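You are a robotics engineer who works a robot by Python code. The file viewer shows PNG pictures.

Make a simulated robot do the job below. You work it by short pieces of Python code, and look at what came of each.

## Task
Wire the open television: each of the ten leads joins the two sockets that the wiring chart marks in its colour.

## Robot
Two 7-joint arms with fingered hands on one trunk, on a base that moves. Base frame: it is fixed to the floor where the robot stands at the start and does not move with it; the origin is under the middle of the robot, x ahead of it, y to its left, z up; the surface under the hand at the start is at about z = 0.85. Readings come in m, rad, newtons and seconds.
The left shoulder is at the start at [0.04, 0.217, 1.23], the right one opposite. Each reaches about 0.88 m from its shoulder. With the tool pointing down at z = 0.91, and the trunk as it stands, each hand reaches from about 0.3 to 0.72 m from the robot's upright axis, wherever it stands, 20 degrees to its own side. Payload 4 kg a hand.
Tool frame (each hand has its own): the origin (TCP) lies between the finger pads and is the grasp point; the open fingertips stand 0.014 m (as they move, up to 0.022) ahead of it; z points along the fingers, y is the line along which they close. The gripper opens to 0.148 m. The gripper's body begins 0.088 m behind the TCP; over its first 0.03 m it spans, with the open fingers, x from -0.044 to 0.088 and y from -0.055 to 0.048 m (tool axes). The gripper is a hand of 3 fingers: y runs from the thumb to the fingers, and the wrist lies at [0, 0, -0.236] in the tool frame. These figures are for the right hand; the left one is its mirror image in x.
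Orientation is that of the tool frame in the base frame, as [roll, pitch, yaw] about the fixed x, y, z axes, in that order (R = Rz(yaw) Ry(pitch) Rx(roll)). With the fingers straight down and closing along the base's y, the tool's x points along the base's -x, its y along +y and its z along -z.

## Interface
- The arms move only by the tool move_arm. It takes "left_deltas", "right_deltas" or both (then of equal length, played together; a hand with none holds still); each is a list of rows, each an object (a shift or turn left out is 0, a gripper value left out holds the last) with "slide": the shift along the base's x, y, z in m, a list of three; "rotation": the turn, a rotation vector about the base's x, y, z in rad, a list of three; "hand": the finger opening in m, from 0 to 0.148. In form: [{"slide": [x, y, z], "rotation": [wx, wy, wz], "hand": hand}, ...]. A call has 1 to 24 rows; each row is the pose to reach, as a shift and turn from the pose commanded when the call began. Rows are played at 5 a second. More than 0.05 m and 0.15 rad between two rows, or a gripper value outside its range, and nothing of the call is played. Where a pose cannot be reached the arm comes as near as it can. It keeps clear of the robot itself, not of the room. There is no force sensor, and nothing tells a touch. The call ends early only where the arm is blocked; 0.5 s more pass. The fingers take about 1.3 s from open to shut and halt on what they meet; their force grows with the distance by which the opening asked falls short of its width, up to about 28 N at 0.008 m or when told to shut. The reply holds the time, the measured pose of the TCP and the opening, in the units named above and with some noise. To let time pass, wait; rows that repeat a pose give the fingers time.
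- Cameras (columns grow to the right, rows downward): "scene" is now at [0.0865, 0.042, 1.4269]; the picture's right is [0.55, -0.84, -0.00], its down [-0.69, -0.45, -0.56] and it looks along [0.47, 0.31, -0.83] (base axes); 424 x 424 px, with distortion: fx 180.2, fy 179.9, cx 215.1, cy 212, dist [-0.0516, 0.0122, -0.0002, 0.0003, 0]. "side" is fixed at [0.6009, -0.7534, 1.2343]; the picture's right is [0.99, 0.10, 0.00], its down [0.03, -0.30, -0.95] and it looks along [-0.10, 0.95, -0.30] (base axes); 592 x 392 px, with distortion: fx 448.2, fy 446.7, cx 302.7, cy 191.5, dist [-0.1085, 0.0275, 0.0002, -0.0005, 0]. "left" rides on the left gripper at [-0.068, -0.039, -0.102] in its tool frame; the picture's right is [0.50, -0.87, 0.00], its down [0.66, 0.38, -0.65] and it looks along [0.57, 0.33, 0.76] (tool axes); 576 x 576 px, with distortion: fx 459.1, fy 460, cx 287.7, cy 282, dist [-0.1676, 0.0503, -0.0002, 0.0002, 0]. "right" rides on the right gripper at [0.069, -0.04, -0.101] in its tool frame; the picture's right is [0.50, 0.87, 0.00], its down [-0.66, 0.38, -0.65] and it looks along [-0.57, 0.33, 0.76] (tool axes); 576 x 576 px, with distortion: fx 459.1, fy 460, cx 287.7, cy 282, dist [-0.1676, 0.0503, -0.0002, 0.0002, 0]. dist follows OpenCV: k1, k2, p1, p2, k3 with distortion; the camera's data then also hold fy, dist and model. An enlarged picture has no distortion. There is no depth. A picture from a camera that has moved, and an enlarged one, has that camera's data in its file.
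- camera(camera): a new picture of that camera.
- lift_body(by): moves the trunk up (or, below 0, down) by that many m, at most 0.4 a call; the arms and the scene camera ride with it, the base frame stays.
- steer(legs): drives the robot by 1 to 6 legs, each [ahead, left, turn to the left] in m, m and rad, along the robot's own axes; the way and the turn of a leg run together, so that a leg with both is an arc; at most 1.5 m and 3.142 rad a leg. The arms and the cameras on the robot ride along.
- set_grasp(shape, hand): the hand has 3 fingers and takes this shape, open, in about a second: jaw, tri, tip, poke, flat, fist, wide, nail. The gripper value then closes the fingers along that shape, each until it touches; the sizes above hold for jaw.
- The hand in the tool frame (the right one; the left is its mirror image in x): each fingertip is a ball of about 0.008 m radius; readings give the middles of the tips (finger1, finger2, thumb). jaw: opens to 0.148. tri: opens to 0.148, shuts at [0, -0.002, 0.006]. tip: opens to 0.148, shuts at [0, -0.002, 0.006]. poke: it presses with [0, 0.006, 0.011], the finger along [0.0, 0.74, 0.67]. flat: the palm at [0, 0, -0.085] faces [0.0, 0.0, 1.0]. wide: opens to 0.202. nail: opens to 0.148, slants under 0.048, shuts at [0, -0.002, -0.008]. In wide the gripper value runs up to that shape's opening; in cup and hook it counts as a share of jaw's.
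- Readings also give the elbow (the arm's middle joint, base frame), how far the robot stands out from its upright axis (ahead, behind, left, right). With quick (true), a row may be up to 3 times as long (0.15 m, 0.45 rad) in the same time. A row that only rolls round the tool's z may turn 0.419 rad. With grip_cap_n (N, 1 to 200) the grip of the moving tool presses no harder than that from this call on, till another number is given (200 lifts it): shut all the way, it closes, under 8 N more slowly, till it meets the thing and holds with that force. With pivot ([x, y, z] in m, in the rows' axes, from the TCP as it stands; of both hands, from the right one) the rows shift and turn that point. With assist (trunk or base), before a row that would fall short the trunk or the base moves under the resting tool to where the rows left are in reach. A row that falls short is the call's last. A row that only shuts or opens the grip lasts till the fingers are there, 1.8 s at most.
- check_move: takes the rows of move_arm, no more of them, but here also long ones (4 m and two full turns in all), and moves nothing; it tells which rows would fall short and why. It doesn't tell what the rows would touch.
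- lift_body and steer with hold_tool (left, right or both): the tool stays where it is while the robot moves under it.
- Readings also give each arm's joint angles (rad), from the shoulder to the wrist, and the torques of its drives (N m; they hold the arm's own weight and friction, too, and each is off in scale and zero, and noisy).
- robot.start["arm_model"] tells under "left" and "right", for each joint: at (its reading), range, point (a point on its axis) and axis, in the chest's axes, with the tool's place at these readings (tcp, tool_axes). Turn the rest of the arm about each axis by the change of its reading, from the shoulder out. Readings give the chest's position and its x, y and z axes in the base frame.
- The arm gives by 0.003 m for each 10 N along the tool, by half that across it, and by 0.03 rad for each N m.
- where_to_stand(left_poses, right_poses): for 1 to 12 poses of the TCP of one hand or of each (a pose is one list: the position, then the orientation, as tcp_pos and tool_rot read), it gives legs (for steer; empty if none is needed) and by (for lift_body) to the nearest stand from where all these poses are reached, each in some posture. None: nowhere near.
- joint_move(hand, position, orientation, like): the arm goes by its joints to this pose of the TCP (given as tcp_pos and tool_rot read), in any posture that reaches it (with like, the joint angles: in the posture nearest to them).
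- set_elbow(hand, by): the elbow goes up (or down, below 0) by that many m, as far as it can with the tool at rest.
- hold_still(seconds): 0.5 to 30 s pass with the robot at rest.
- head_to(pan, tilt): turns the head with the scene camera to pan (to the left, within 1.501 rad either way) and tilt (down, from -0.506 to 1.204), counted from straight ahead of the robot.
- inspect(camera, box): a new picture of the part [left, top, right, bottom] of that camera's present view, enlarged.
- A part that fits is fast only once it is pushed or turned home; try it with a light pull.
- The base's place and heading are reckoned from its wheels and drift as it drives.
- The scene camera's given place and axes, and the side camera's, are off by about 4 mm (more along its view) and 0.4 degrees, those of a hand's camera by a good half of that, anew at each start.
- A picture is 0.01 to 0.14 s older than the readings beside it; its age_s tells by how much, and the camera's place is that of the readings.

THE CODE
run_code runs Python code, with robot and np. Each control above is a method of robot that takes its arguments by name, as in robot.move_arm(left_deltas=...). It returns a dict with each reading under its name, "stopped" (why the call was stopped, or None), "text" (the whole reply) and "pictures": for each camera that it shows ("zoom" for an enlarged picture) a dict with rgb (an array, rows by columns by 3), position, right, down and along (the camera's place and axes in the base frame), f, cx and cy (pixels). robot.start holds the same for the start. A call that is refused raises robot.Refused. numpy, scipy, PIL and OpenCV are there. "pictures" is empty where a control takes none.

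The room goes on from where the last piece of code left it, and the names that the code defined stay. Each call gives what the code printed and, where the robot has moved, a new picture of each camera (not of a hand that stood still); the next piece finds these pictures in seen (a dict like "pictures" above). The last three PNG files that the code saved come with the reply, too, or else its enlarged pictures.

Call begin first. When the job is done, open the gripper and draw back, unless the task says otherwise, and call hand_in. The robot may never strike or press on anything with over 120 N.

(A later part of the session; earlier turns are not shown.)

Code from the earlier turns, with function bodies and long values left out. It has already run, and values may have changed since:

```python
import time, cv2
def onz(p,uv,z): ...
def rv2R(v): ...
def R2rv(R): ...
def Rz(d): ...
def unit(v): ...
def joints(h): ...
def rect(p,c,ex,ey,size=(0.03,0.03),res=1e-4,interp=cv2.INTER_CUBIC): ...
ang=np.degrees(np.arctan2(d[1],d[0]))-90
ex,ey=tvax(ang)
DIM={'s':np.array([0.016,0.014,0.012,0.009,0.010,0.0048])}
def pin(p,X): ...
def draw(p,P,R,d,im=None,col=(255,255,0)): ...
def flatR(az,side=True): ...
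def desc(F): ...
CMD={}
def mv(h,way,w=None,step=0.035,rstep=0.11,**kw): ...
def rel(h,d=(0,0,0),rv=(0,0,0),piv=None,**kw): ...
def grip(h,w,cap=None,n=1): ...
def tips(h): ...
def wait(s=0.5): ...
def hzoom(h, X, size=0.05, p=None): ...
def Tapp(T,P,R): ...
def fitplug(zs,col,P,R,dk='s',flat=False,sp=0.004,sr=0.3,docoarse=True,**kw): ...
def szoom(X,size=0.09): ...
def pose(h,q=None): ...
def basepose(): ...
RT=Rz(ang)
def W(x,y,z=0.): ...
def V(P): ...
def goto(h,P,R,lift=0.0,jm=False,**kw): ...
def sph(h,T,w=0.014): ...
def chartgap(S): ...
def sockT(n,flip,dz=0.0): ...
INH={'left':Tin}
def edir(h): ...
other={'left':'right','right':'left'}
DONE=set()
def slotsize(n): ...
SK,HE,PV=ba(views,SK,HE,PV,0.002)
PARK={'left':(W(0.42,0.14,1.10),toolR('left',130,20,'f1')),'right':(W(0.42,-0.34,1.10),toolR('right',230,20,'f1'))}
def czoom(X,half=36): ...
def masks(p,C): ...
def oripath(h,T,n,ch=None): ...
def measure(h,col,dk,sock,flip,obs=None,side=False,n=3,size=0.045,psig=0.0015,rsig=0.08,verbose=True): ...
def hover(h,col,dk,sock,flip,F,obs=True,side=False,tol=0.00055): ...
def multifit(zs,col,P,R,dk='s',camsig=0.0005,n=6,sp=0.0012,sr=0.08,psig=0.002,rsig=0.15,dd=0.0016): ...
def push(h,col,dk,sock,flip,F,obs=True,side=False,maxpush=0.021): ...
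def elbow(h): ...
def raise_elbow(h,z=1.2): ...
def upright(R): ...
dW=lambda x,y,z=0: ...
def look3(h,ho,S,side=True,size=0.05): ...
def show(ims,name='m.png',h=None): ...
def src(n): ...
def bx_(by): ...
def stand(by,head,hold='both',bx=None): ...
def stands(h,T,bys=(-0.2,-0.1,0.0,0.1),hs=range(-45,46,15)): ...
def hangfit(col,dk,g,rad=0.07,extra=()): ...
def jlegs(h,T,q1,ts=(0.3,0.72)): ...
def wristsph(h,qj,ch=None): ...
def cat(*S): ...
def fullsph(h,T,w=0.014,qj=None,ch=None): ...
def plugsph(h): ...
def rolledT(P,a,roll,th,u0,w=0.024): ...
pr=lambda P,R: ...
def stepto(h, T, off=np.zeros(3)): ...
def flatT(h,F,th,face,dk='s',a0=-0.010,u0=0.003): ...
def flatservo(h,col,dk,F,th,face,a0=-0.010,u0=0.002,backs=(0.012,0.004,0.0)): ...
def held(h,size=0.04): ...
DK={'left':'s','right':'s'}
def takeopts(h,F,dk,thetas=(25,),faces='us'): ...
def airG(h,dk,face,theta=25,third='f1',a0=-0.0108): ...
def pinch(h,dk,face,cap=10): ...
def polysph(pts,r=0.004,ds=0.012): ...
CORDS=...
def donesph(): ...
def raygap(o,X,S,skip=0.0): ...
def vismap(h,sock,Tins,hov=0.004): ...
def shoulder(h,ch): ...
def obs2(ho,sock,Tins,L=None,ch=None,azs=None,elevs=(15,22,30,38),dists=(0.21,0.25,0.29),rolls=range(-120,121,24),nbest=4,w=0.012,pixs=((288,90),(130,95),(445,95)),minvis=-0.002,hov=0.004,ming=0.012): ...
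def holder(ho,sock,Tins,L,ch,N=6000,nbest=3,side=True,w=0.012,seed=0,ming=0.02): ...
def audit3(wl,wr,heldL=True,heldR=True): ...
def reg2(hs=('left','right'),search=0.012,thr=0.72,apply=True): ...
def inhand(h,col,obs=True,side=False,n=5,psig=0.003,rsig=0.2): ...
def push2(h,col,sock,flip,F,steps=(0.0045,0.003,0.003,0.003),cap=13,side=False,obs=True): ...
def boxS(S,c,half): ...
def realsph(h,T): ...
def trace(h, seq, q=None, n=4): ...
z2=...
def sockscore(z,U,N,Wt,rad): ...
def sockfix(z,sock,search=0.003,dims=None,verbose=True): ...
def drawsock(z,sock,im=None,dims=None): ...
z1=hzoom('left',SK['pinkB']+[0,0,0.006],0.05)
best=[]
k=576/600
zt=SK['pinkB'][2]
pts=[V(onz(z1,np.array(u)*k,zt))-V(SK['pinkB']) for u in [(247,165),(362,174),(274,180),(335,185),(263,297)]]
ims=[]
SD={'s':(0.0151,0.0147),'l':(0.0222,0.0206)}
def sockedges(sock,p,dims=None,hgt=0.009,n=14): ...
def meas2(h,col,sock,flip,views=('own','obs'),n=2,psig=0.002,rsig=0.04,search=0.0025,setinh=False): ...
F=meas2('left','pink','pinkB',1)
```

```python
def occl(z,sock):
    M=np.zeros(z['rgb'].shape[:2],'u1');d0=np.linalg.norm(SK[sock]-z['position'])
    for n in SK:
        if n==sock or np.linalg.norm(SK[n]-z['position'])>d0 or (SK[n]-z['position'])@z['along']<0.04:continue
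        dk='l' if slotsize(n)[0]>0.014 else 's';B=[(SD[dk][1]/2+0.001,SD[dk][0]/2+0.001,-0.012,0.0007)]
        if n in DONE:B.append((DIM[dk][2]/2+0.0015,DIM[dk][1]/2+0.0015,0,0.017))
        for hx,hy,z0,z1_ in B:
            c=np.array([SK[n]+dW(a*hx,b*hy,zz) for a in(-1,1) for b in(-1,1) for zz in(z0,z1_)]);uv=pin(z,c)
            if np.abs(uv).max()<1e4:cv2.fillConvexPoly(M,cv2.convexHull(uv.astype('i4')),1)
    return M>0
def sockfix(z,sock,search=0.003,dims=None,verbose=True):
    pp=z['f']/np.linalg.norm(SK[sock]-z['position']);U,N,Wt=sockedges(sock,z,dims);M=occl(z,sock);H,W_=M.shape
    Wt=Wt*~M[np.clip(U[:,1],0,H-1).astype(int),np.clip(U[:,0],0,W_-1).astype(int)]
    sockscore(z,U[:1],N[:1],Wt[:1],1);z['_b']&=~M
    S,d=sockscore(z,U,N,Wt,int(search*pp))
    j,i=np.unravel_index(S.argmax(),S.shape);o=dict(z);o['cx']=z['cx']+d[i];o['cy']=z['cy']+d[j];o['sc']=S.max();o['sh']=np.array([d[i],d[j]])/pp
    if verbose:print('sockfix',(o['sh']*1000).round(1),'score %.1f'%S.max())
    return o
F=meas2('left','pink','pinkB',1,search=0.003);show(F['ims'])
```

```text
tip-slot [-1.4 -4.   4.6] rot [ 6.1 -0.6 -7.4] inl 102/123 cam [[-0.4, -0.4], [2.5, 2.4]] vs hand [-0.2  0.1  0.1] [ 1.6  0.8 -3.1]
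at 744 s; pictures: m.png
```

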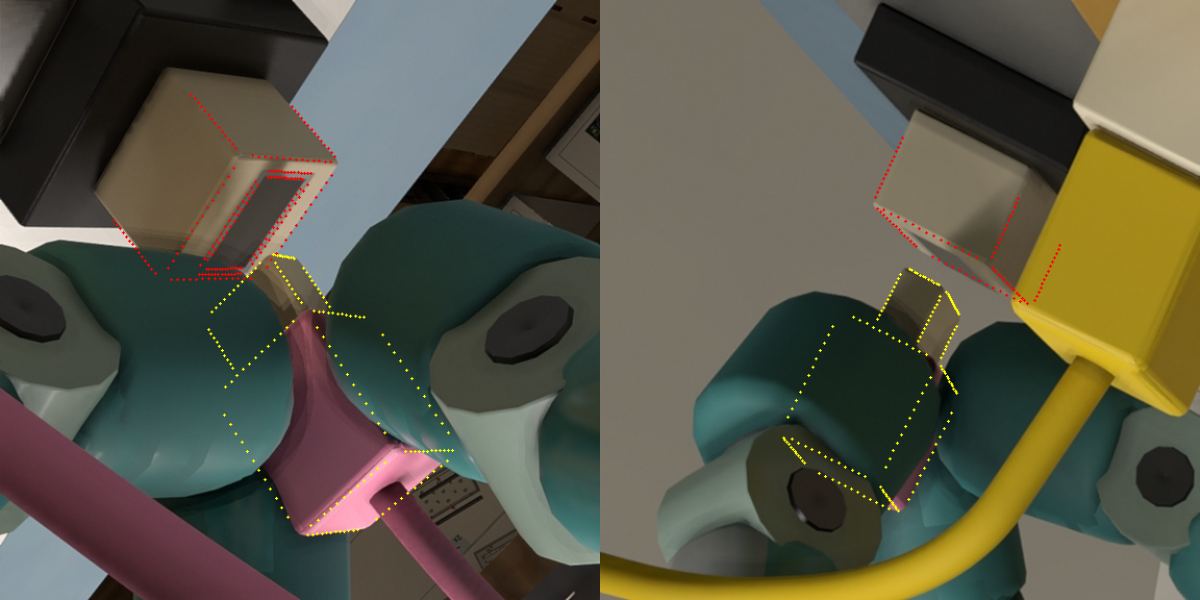

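```python
def align2(h,F,z,rot=1.0):
    dR=rv2R(-F['rv']*rot);r=F['tool'][0]-F['tip'];dP=dR@r-r-F['e']+[0,0,z]
    mv(h,[(CMD[h][0]+dP,dR@CMD[h][1])],step=0.01,rstep=0.06,verbose=False);wait(0.5)
INH['left']=(INH['left'][0],F['tool'][1].T@F['R'])
align2('left',F,0.005)
F=meas2('left','pink','pinkB',1,search=0.004,setinh=True)
align2('left',F,0.002,rot=0.7)
F=meas2('left','pink','pinkB',1,search=0.004);show(F['ims'])
```

```text
tip-slot [0.6 1.  6.3] rot [-0.2 -0.2  2.6] inl 103/126 cam [[-0.5, -0.1], [2.4, 2.5]] vs hand [ 1.  -0.6 -0.7] [-0.  -0.2  2.5]
tip-slot [0.1 0.4 2.5] rot [-0.3  0.   0.6] inl 103/126 cam [[-0.8, -0.3], [2.4, 2.4]] vs hand [ 0.3 -0.3 -0.3] [-0.1  0.2 -0.2]
at 747 s; pictures: scene, left, side, m.png
```

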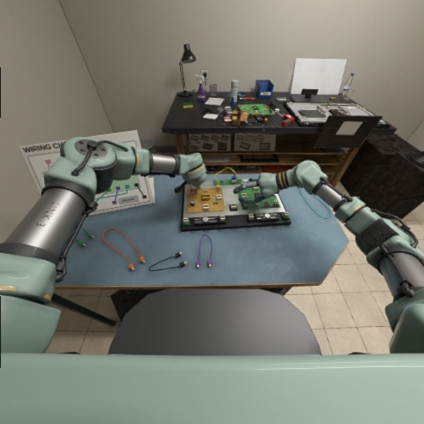

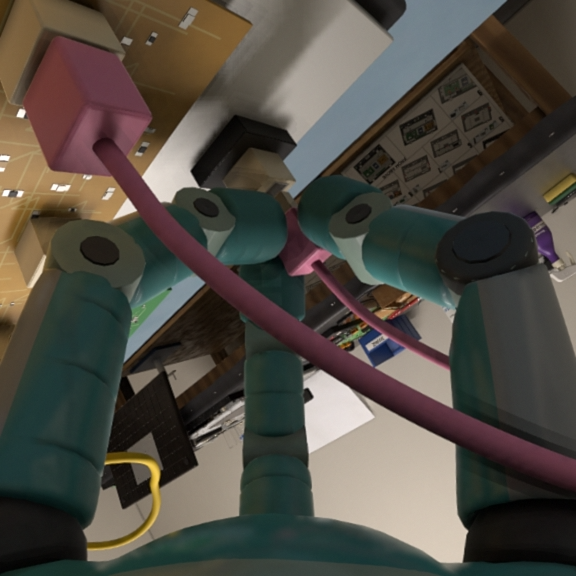

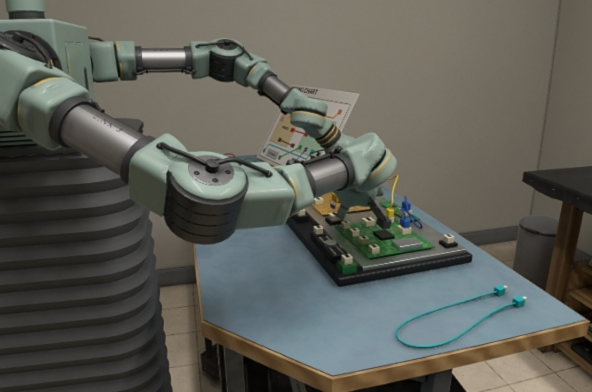

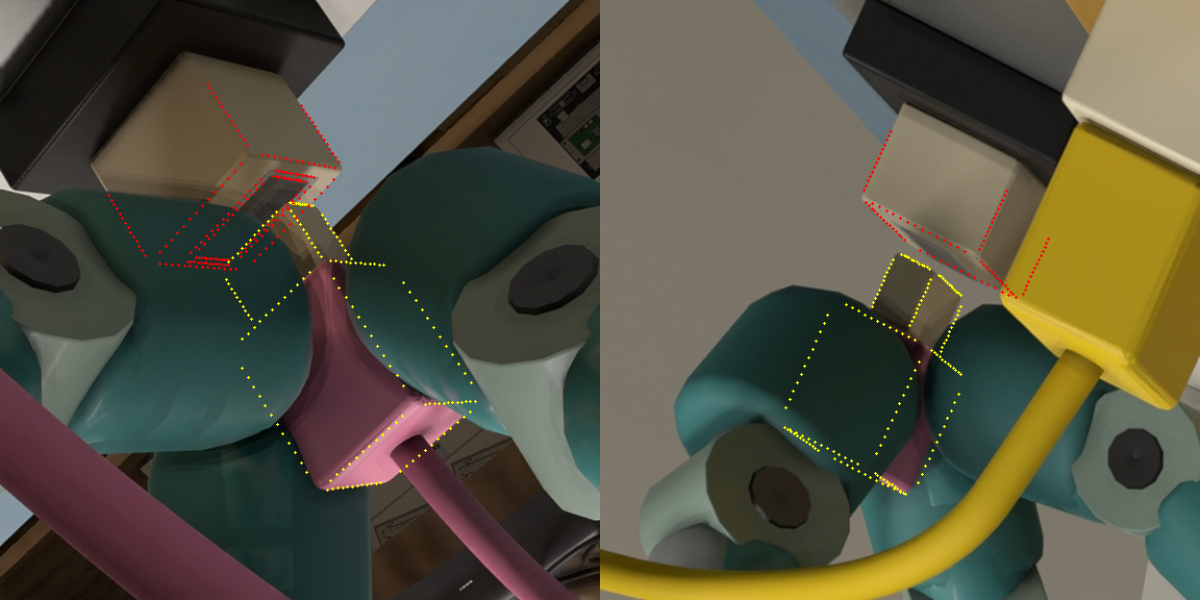

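```python
ims=push2('left','pink','pinkB',1,F,steps=(0.005,0.003,0.003,0.003),cap=12);show(ims)
```

```text
depth by tool 2.0 lag 0.8 lat [-0.8 -0. ] [-5.1  3.8  2.1]
depth by tool 4.4 lag 1.1 lat [-0.5 -0.9] [-4.   1.9  2. ]
depth by tool 5.8 lag 2.1 lat [0.1 0. ] [-4.   1.9  2. ]
depth by tool 8.5 lag 1.8 lat [-1.  1.] [-2.8  1.8  1. ]
at 752 s; pictures: scene, left, side, m.png
```

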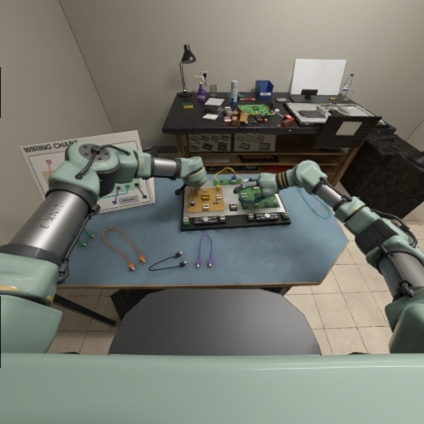

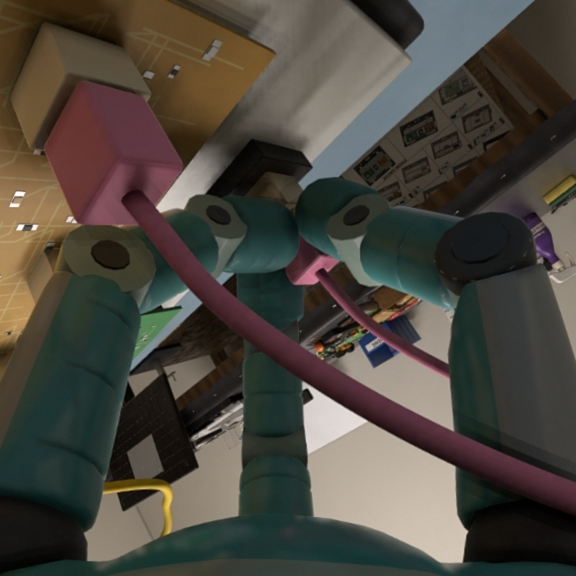

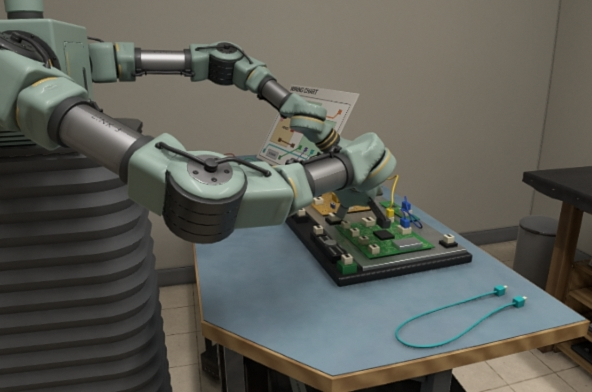

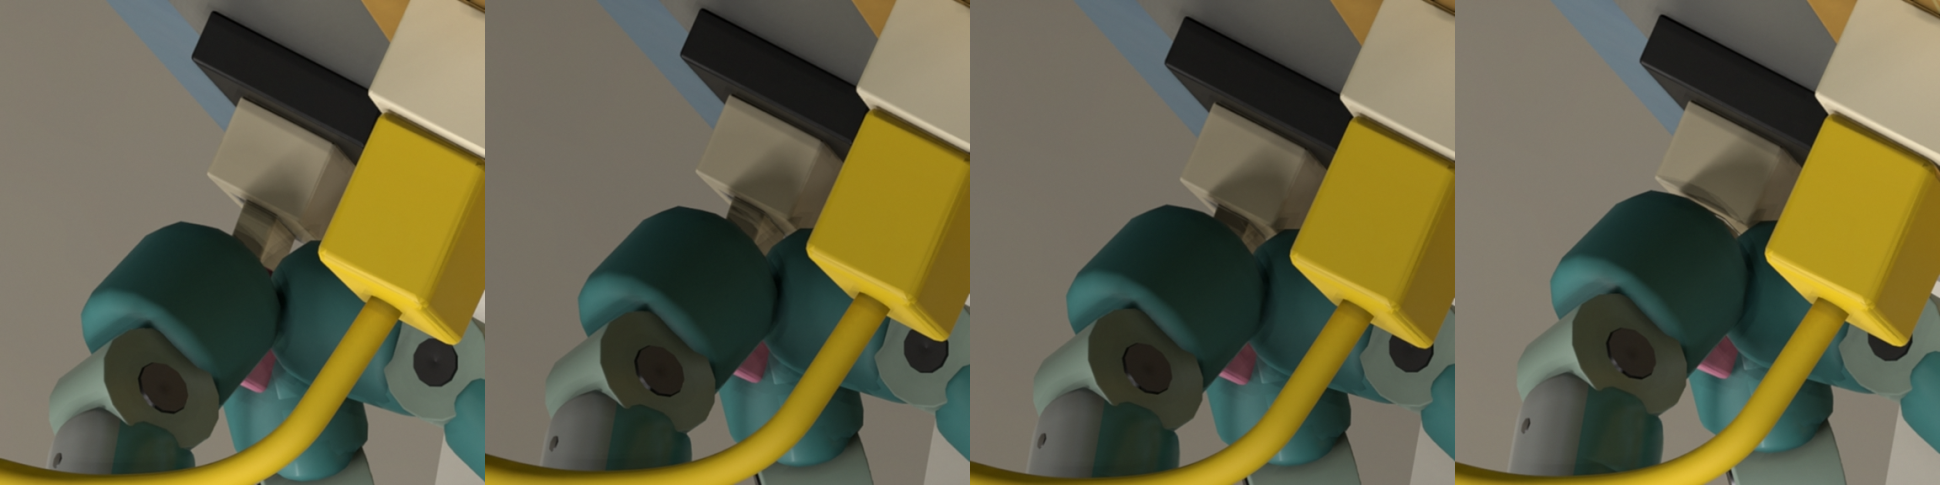

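```python
F['e']=np.array([0,0,-0.0085])
ims=push2('left','pink','pinkB',1,F,steps=(0.003,0.003),cap=None)
z=sockfix(hzoom('right',SK['pinkB']+[0,0,0.008],0.045),'pinkB',0.005)
show(ims+[draw(z,*sockT('pinkB',1,-0.0004),DIM['s'])])
```

```text
depth by tool 11.5 lag 1.5 lat [-1.   0.5] [-0.6  1.4  0.2]
depth by tool 11.8 lag 3.3 lat [-0.9  0.3] [-0.6  1.4  0.2]
sockfix [ 3.1 -3.6] score 4.6
at 754 s; pictures: scene, left, side, m.png
```

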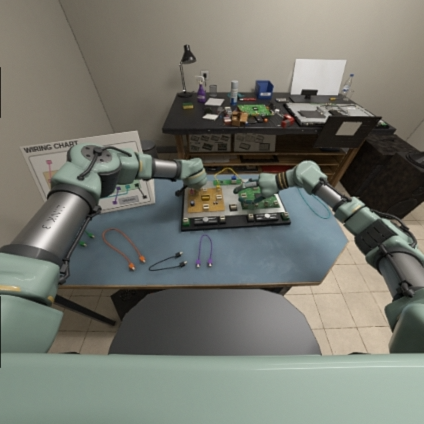

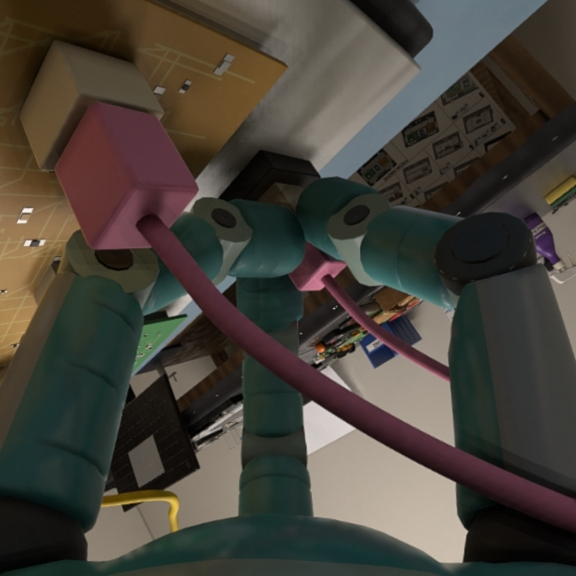

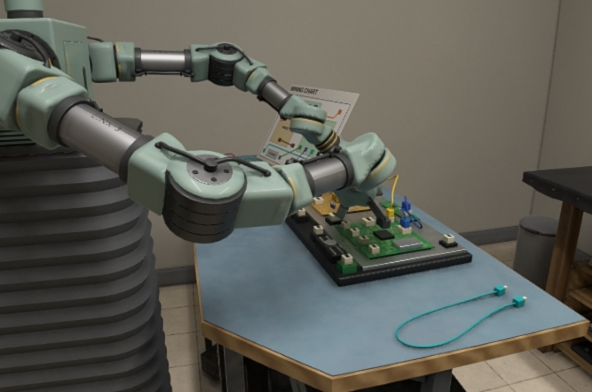

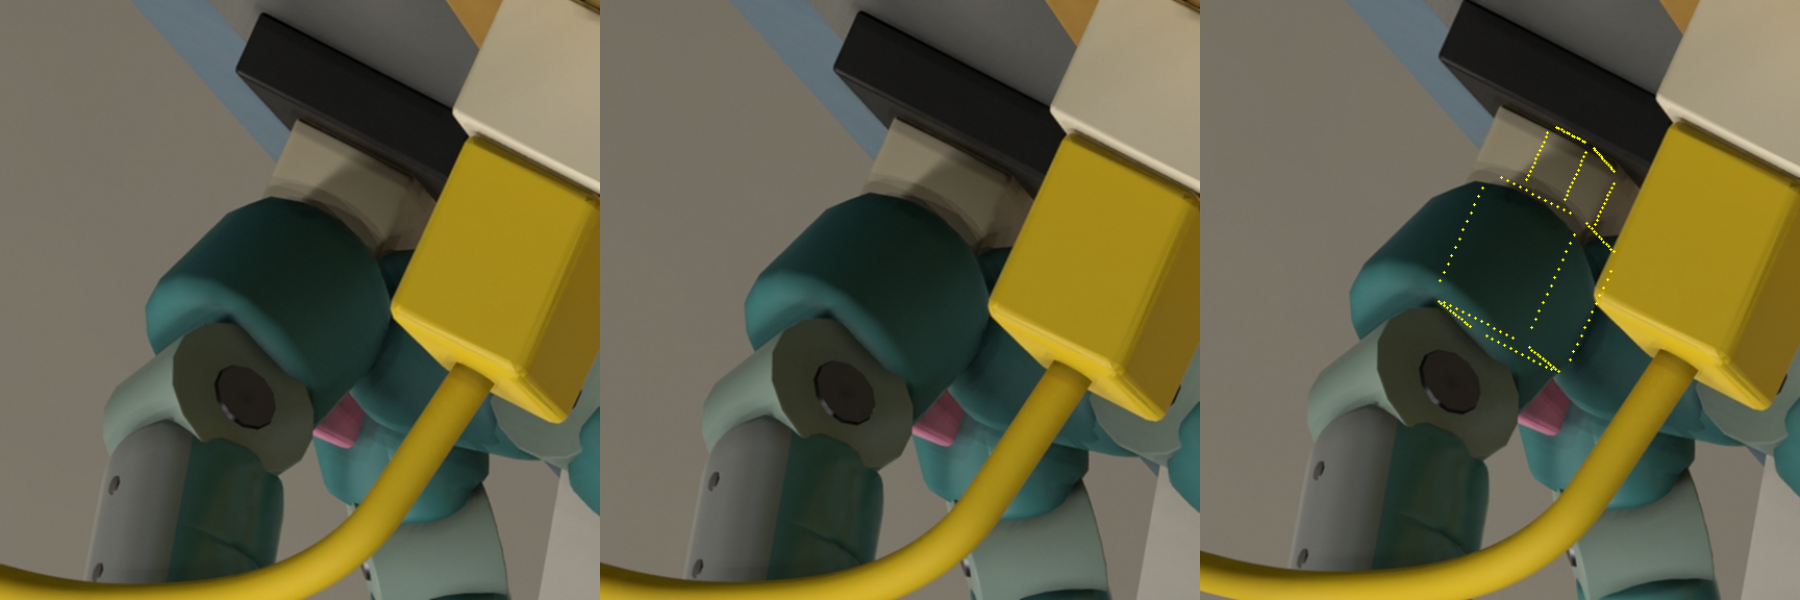

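```python
rel('left',(0,0,0.004),verbose=False);grip('left',0.022,cap=10);wait(1.0)
rel('left',(0,0,0.014),step=0.005,verbose=False);wait(0.5)
def seat2(sock,views,dk=None,search=0.004,size=0.045,col=None):
    X=SK[sock];col=sock[:-1];dk='l' if slotsize(sock)[0]>0.014 else 's'
    zs=[sockfix(szoom(X+[0,0,0.005],0.04) if v=='side' else hzoom(v,X+[0,0,0.005],size),sock,search,verbose=False) for v in views]
    Ps,Rs=sockT(sock,0)
    F=max([multifit(zs,col,Ps+[0,0,dz],Rs,dk,n=0,psig=0.002,rsig=0.05,camsig=0.0002) for dz in(-0.0004,0.0012,0.003)],key=lambda f:f['inl'])
    print('seat',sock,(RT.T@(F['P']-Ps)*1000+[0,0,0.4]).round(1),'tilt',np.degrees(RT.T@R2rv(F['R']@Rs.T)).round(1),'inl %d/%d'%(F['inl'],F['n']),[(z['sh']*1000).round(1).tolist() for z in zs])
    F['ims']=[drawsock(z,sock,im) for z,im in zip(zs,F['ims'])];F['raw']=[z['rgb'] for z in zs];return F
F=seat2('pinkB',['left','right']);show(F['ims']+F['raw'][1:])
```

```text
seat pinkB [-0.2  0.   1.9] tilt [-3.2 -3.3 -0.5] inl 90/123 [[0.1, -0.6], [0.0, 1.0]]
at 758 s; pictures: scene, left, side, m.png
```

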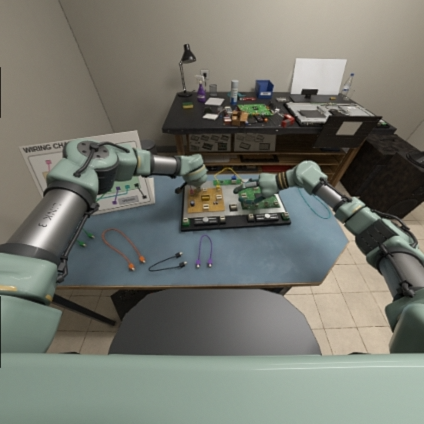

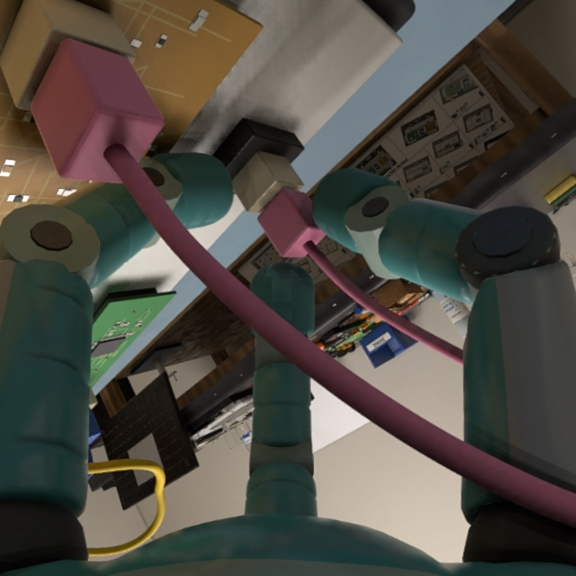

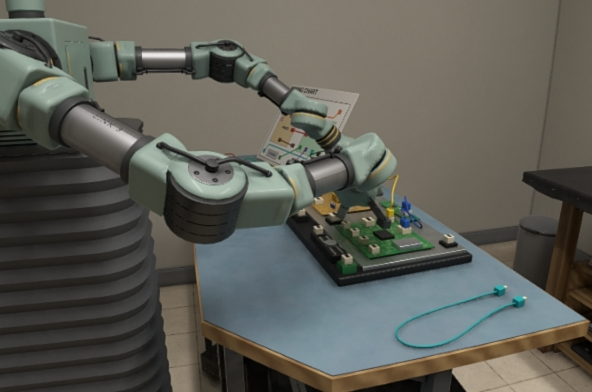

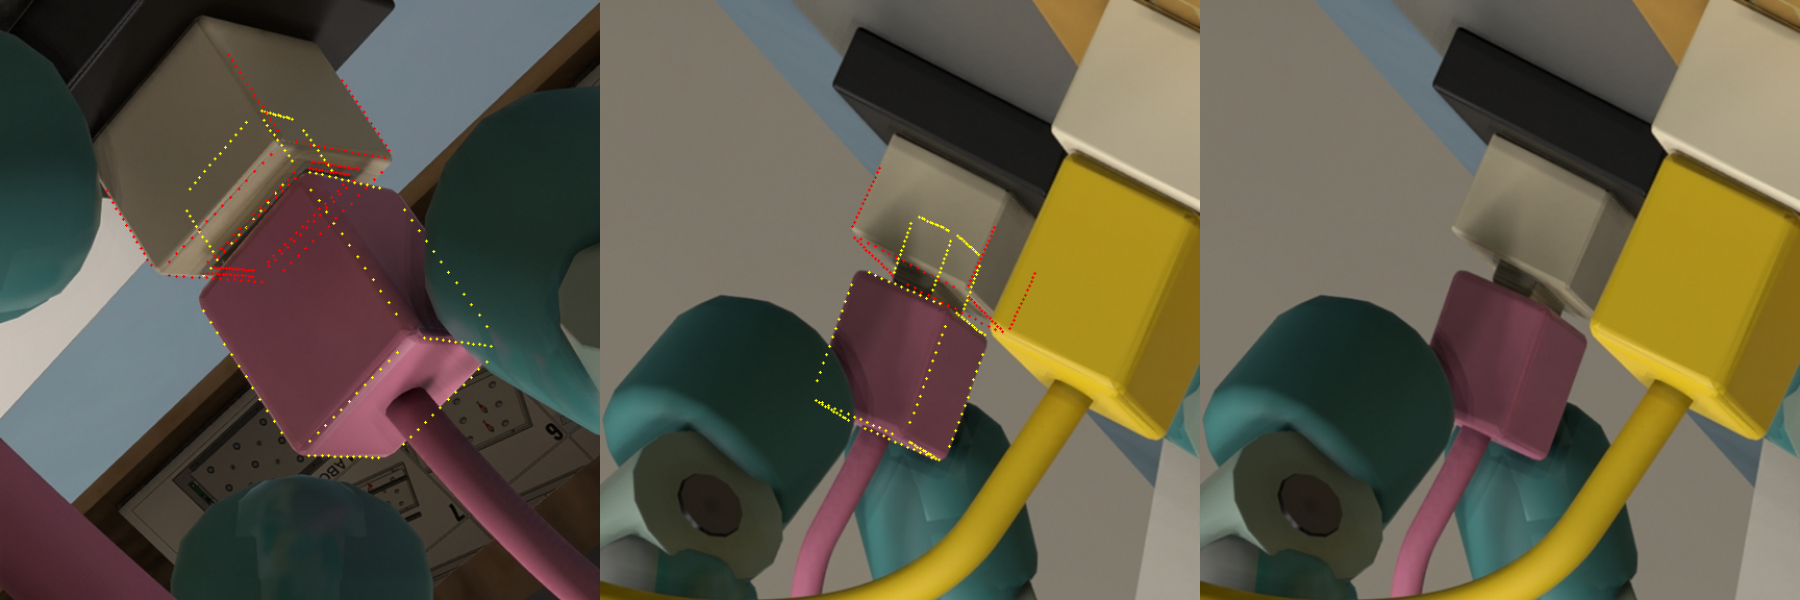

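```python
def toppress(h,sock,proud=0.003,w=0.0065,off=None,R=None,depths=(0.003,0.0,-0.003,-0.006),view=None,offxy=(0,0)):
    R=CMD[h][1] if R is None else R;r=0.008+w/2;e=R@edir(h);tilt=np.degrees(np.arccos(-R[2,2]));X=SK[sock]+dW(*offxy)
    dk='l' if slotsize(sock)[0]>0.014 else 's';eh=unit(e*[1,1,0]);half=DIM[dk][1]/2 if abs(eh@dW(0,1))>0.7 else DIM[dk][2]/2
    if tilt<9:M=R@np.array([0,0,0.006]);off=0.0 if off is None else off
    else:
        M=R@(-edir(h)*r/2+[0,0,0.006]);dz=1.5*r*np.sin(np.radians(tilt));hh=max(0,0.0075-dz)
        need=half+np.sqrt(max(0,0.0087**2-hh**2))-1.5*r*np.cos(np.radians(tilt));off=np.clip(need,-0.002,0.0035) if off is None else off
    at=lambda d:X-eh*off+[0,0,0.016+0.0073+d]-M
    print('tilt %.0f off %.1f'%(tilt,off*1000))
    P=at(proud+0.004);P1=CMD[h][0].copy();P1[2]=max(P[2],P1[2])
    mv(h,[(P1,CMD[h][1]),(P,R)],step=0.008,rstep=0.06,verbose=False);wait(0.3);stepto(h,(P,R))
    grip(h,w+0.008,cap=3);wait(0.8);grip(h,w,cap=3);wait(1.0);grip(h,w,cap=20);wait(0.3);print(tips(h).ravel()*1000)
    d0=CMD[h][0]-P;d0[2]=0;ims=[]
    for d in depths:
        mv(h,[(at(d)+d0,R)],verbose=False);wait(0.5);Pm=pose(h)[0]
        print('cmd %.1f at %.1f lat'%(d*1000,(Pm[2]-at(0)[2])*1000),(RT.T@(Pm-at(0))*1000)[:2].round(1),tips(h).ravel()*1000)
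        if view:ims.append((szoom(SK[sock]+[0,0,0.008],0.03)['rgb'][:,100:492] if view=='side' else hzoom(view,SK[sock]+[0,0,0.008],0.045)['rgb']))
    return ims
ims=toppress('left','pinkB',view='right');show(ims)
```

```text
tilt 42 off 2.2
Traceback (most recent call last):
  File "code182", line 19, in <module>
    ims=toppress('left','pinkB',view='right');show(ims)
  File "code182", line 11, in toppress
    mv(h,[(P1,CMD[h][1]),(P,R)],step=0.008,rstep=0.06,verbose=False);wait(0.3);stepto(h,(P,R))
                                                                     ~~~~^^^^^
Refused: 0.3 is not a number from 0.5 to 30
at 759 s; pictures: scene, left, side
```

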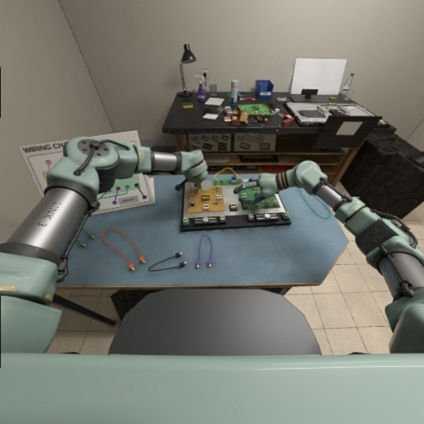

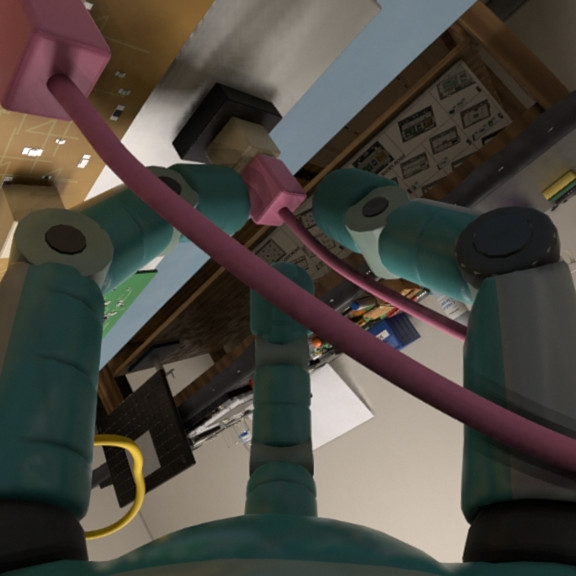

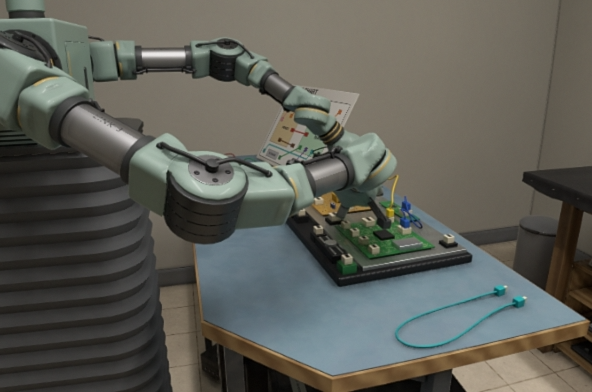

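```python
_wait=wait
def wait(s=0.5):return _wait(max(0.5,s))
ims=toppress('left','pinkB',view='right');show(ims)
```

```text
tilt 42 off 2.2
[-10.1   6.2   6.2  10.5   4.7   5.8   0.  -11.9   6.2]
cmd 3.0 at 3.6 lat [-0.4  0.5] [-10.1   6.2   6.2  10.5   4.7   5.8  -0.6 -11.1   6.3]
cmd 0.0 at 2.7 lat [-0.9 -1.5] [-10.6   4.5   5.2  10.5   4.7   5.8   0.6 -11.7   5.9]
cmd -3.0 at 0.3 lat [-3.4 -0.5] [ -8.8   5.9   5.9  10.5   4.7   5.8   0.2 -10.9   5.6]
left at [0.6547 0.3492 0.9205] err mm [-1.2 -1.5  5.8] deg [ 0.2 -0.3 -0.1] w 0.0063
cmd -6.0 at -0.4 lat [-2.4  0.8] [ -9.7   5.2   5.8  10.5   4.7   5.8   0.2 -10.9   5.6]
at 772 s; pictures: scene, left, side, m.png
```

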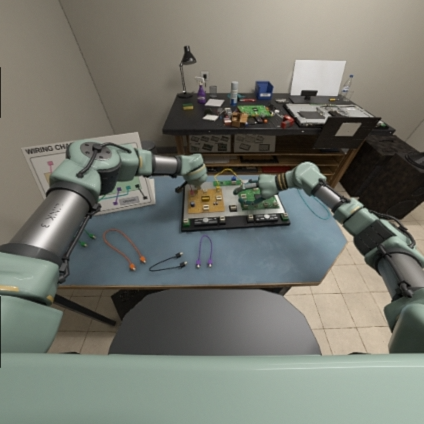

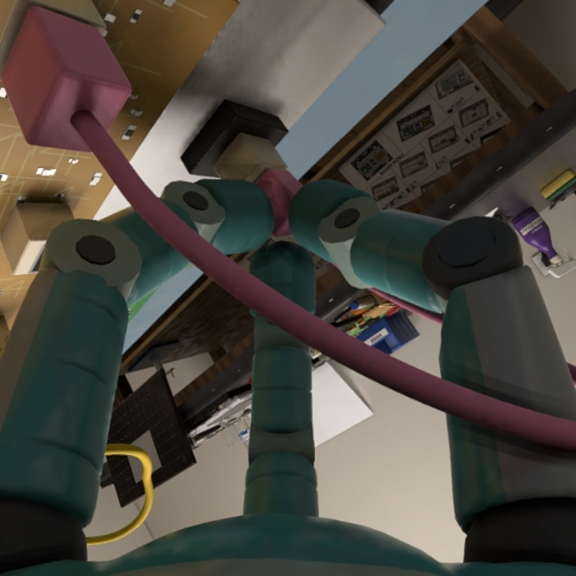

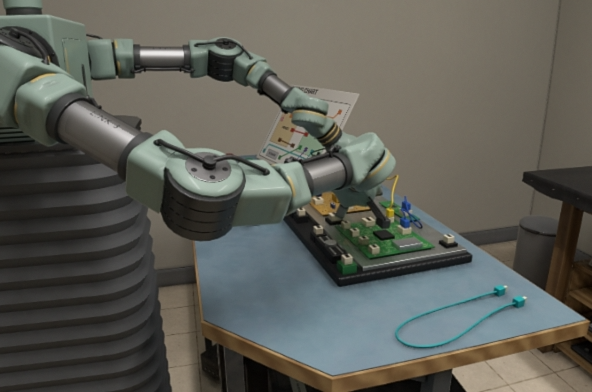

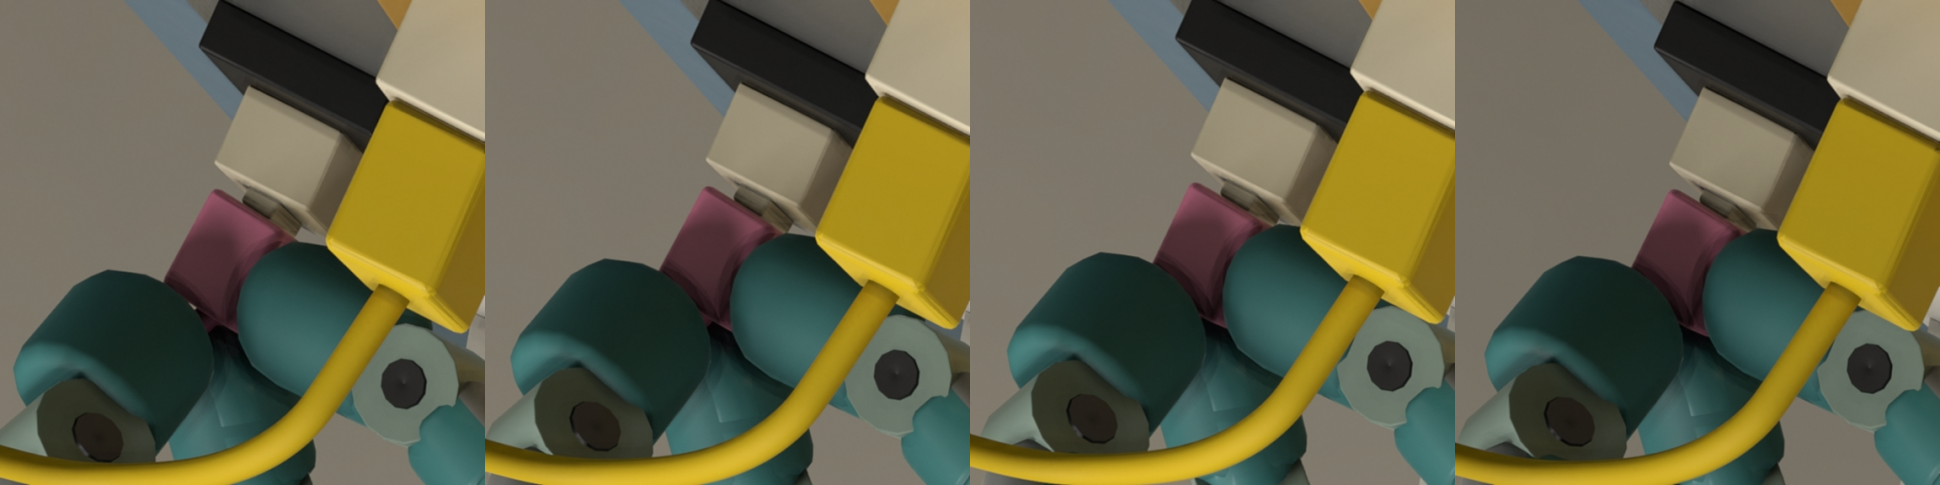

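```python
rel('left',dW(-0.005,0,0.010),verbose=False);wait(0.5)
def pressat(h,sock,off,depths,view=None,w=0.0065,offxy=(0,0)):
    R=CMD[h][1];r=0.008+w/2;eh=unit((R@edir(h))*[1,1,0]);tilt=np.degrees(np.arccos(-R[2,2]))
    M=R@(np.array([0,0,0.006])-(edir(h)*r/2 if tilt>=9 else 0));at=lambda d:SK[sock]+dW(*offxy)+eh*off+[0,0,0.016+0.0073+d]-M
    stepto(h,(at(depths[0]+0.003),R));d0=CMD[h][0]-at(0);d0[2]=0;d0=np.clip(d0,-0.002,0.002);ims=[]
    for d in depths:
        mv(h,[(at(d)+d0,R)],verbose=False);wait(0.5);Pm=pose(h)[0]
        print('cmd %.1f at %.1f lat'%(d*1000,(Pm[2]-at(0)[2])*1000),(RT.T@(Pm-at(0))*1000)[:2].round(1))
        if view:ims.append((szoom(SK[sock]+[0,0,0.008],0.03)['rgb'][:,100:492] if view=='side' else hzoom(view,SK[sock]+[0,0,0.008],0.045)['rgb']))
    return ims
def toppress(h,sock,proud=0.003,w=0.0065,off=None,R=None,depths=(0.002,-0.002,-0.005,-0.007),view=None,offxy=(0,0)):
    R=CMD[h][1] if R is None else R;r=0.008+w/2;eh=unit((R@edir(h))*[1,1,0]);tilt=np.degrees(np.arccos(-R[2,2]))
    dk='l' if slotsize(sock)[0]>0.014 else 's';half=DIM[dk][1]/2 if abs(eh@dW(0,1))>0.7 else DIM[dk][2]/2
    if off is None:
        hh=max(0,0.0075-1.5*r*np.sin(np.radians(tilt)));off=0.0 if tilt<9 else float(np.clip(half+np.sqrt(max(0,0.0087**2-hh**2))-1.5*r*np.cos(np.radians(tilt)),-0.002,0.003))
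    M=R@(np.array([0,0,0.006])-(edir(h)*r/2 if tilt>=9 else 0));P=SK[sock]+dW(*offxy)+eh*off+[0,0,0.016+0.0073+proud+0.004]-M;print('tilt %.0f off %.1f'%(tilt,off*1000))
    P1=CMD[h][0].copy();P1[2]=max(P[2],P1[2])
    mv(h,[(P1,CMD[h][1]),(P,R)],step=0.008,rstep=0.06,verbose=False);wait(0.5);stepto(h,(P,R))
    grip(h,w+0.008,cap=3);wait(0.8);grip(h,w,cap=3);wait(1.0);grip(h,w,cap=20)
    return pressat(h,sock,off,depths,view,w,offxy)
ims=pressat('left','pinkB',0.0022,(0.003,-0.001,-0.004,-0.0065),view='right');show(ims)
```

```text
cmd 3.0 at 1.3 lat [-0.9  0.2]
cmd -1.0 at -1.3 lat [0.5 1.3]
cmd -4.0 at -1.6 lat [-0.8  0.9]
cmd -6.5 at -2.4 lat [-0.4 -0.1]
at 780 s; pictures: scene, side, m.png
```

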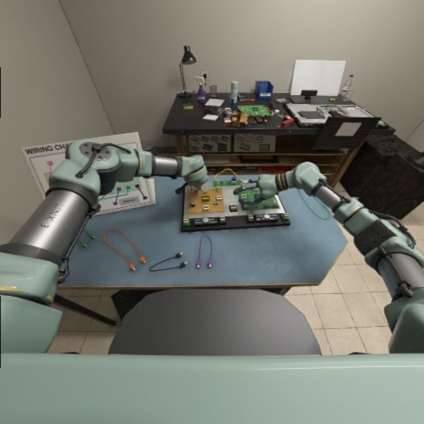

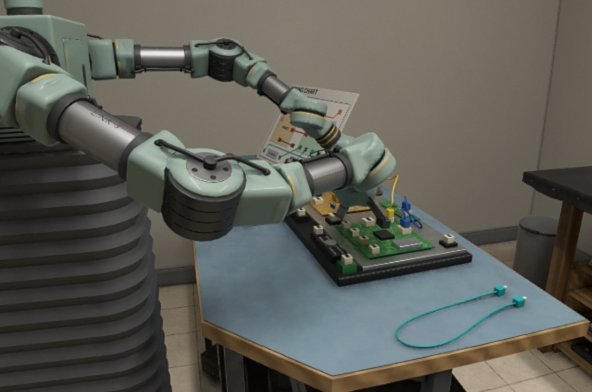

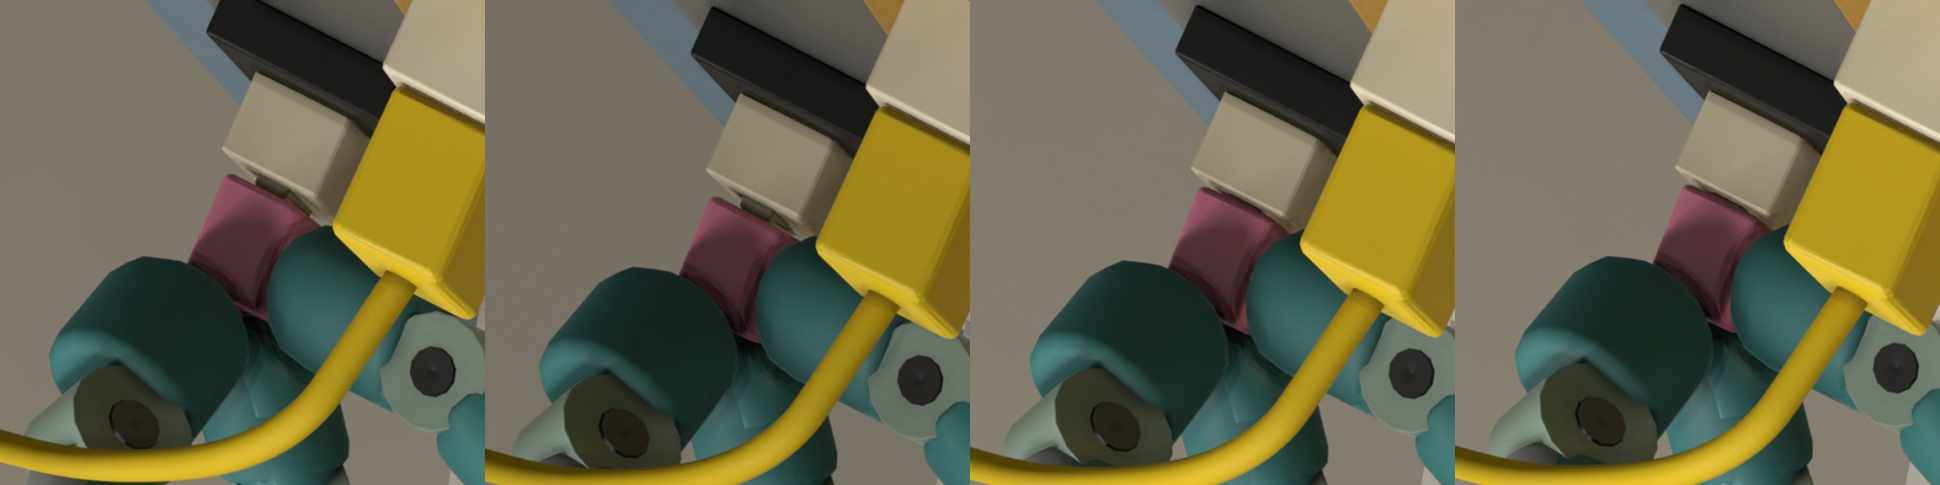

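```python
rel('left',(0,0,-0.0015),verbose=False);wait(0.5)
rel('left',(0,0,0.010),verbose=False);grip('left',0.016,cap=10);wait(0.8)
P0,R0=CMD['left']
mv('left',[(P0+dW(-0.02,-0.003,0.02),R0)],step=0.008,verbose=False);wait(0.5)
DONE.add('pinkB')
F=seat2('pinkB',['left','right']);ims=F['ims']
rel('right',dW(-0.02,-0.08,0.09),verbose=False)
mv('left',[(P0+dW(-0.06,-0.015,0.05),R0),(P0+dW(-0.11,-0.025,0.09),R0)],step=0.012,verbose=False);wait(0.5)
show(ims+[szoom(W(0.71,0.05,0.95),0.15)['rgb']])
```

```text
seat pinkB [ 0.3 -0.5  0.7] tilt [-1.7 -0.3  0.4] inl 100/143 [[-0.1, -2.4], [1.1, 1.6]]
at 791 s; pictures: scene, right, left, side, m.png
```

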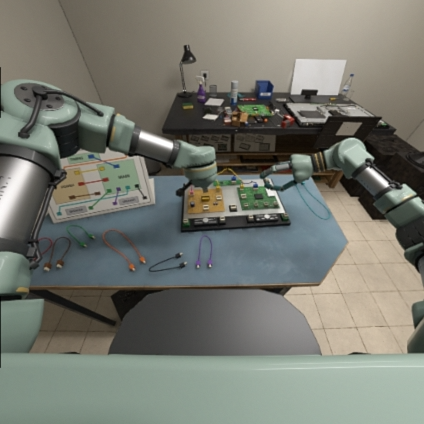

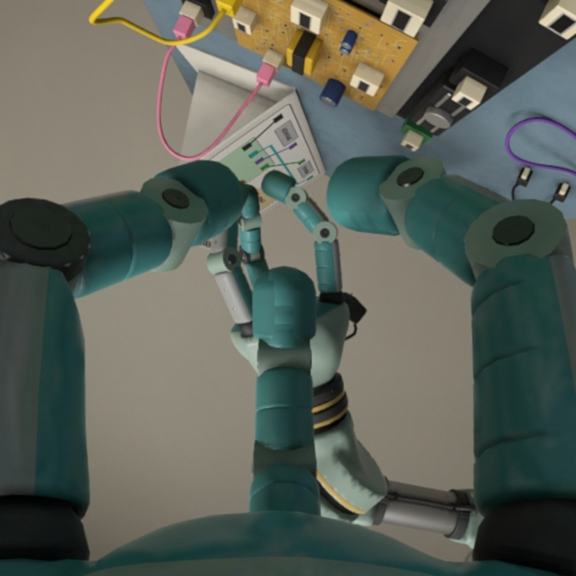

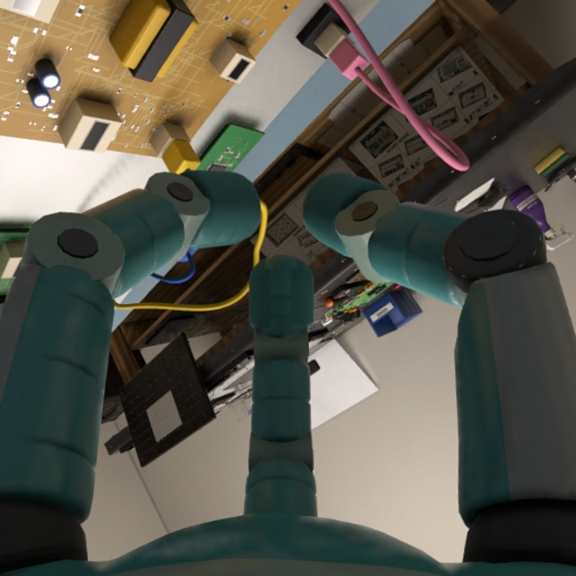

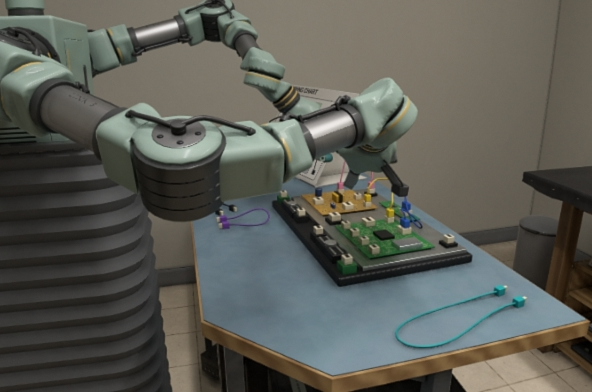

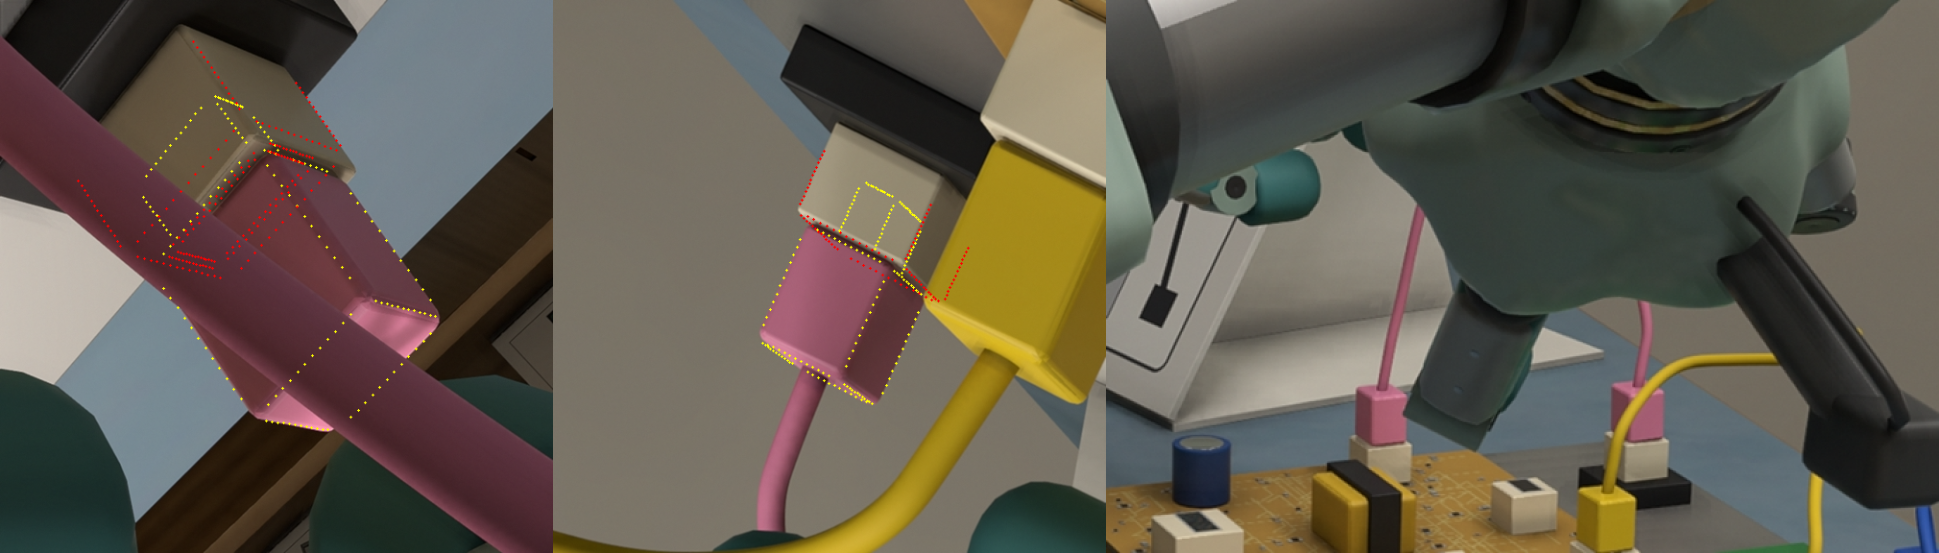

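```python
def parkT(h,z=1.13):
    P,a=basepose();Rb=Rz(a-ang);return np.r_[P,0]+Rb@(PARK[h][0]*[1,1,0]-W(-0.008,-0.10))+[0,0,z],Rb@PARK[h][1]
def park(h,z=1.13):
    T=parkT(h,z);return goto(h,*T,lift=0.02,verbose=False)
CORDS['pink']=polysph([(0.673,0.066,0.915),(0.68,0.072,0.97),(0.715,0.07,1.005),(0.748,0.052,0.97),(0.75,0.045,0.915)])
rel('left',dW(-0.05,0,0.06),verbose=False)
print(park('left'),park('right'),joints('left'),joints('right'))
Fs=[]
for p in [(0.40,0.237),(0.375,0.268)]:
    P=W(*p,0.8567);z=czoom(P,20);z2=szoom(P,0.04)
    F=fitplug([z2],'orange',P,flatR(220+ang),'s',flat=True,sp=0.006);print(desc(F),V(F['P']));Fs.append((F,z2))
show([draw(z,F['P'],F['R'],DIM['s']) for F,z in Fs]+[czoom(W(0.47,0.28,0.86),45)['rgb']])
for F,_ in Fs:
    T=flatT('right',F,36,'u');print(chartgap(sph('right',T)));stands('right',T,bys=(0.05,0.15,0.25),hs=(15,30,45,60))
```

```text
True True [ 2.402  1.04  -2.168  2.159 -1.585  1.34   0.792] [ 1.719  1.079 -1.274  2.154  2.377 -1.873 -1.257]
P [0.2548 0.3803 0.8557] az -114.2 el -1.0 u [ 0.049 -0.041  0.998] inl 70/144 med 0.153 [0.3903 0.2392 0.8557]
P [0.221  0.3909 0.8593] az -113.5 el 4.5 u [0.041 0.068 0.997] inl 65/142 med 0.215 [0.364  0.263  0.8593]
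0.10189188579950756
  by 0.05 
  by 0.15 
  by 0.25 60(0.22,1.90)
0.12360783080525944
  by 0.05 
  by 0.15 
  by 0.25 60(0.23,1.94)
at 797 s; pictures: scene, right, left, side, m.png
```

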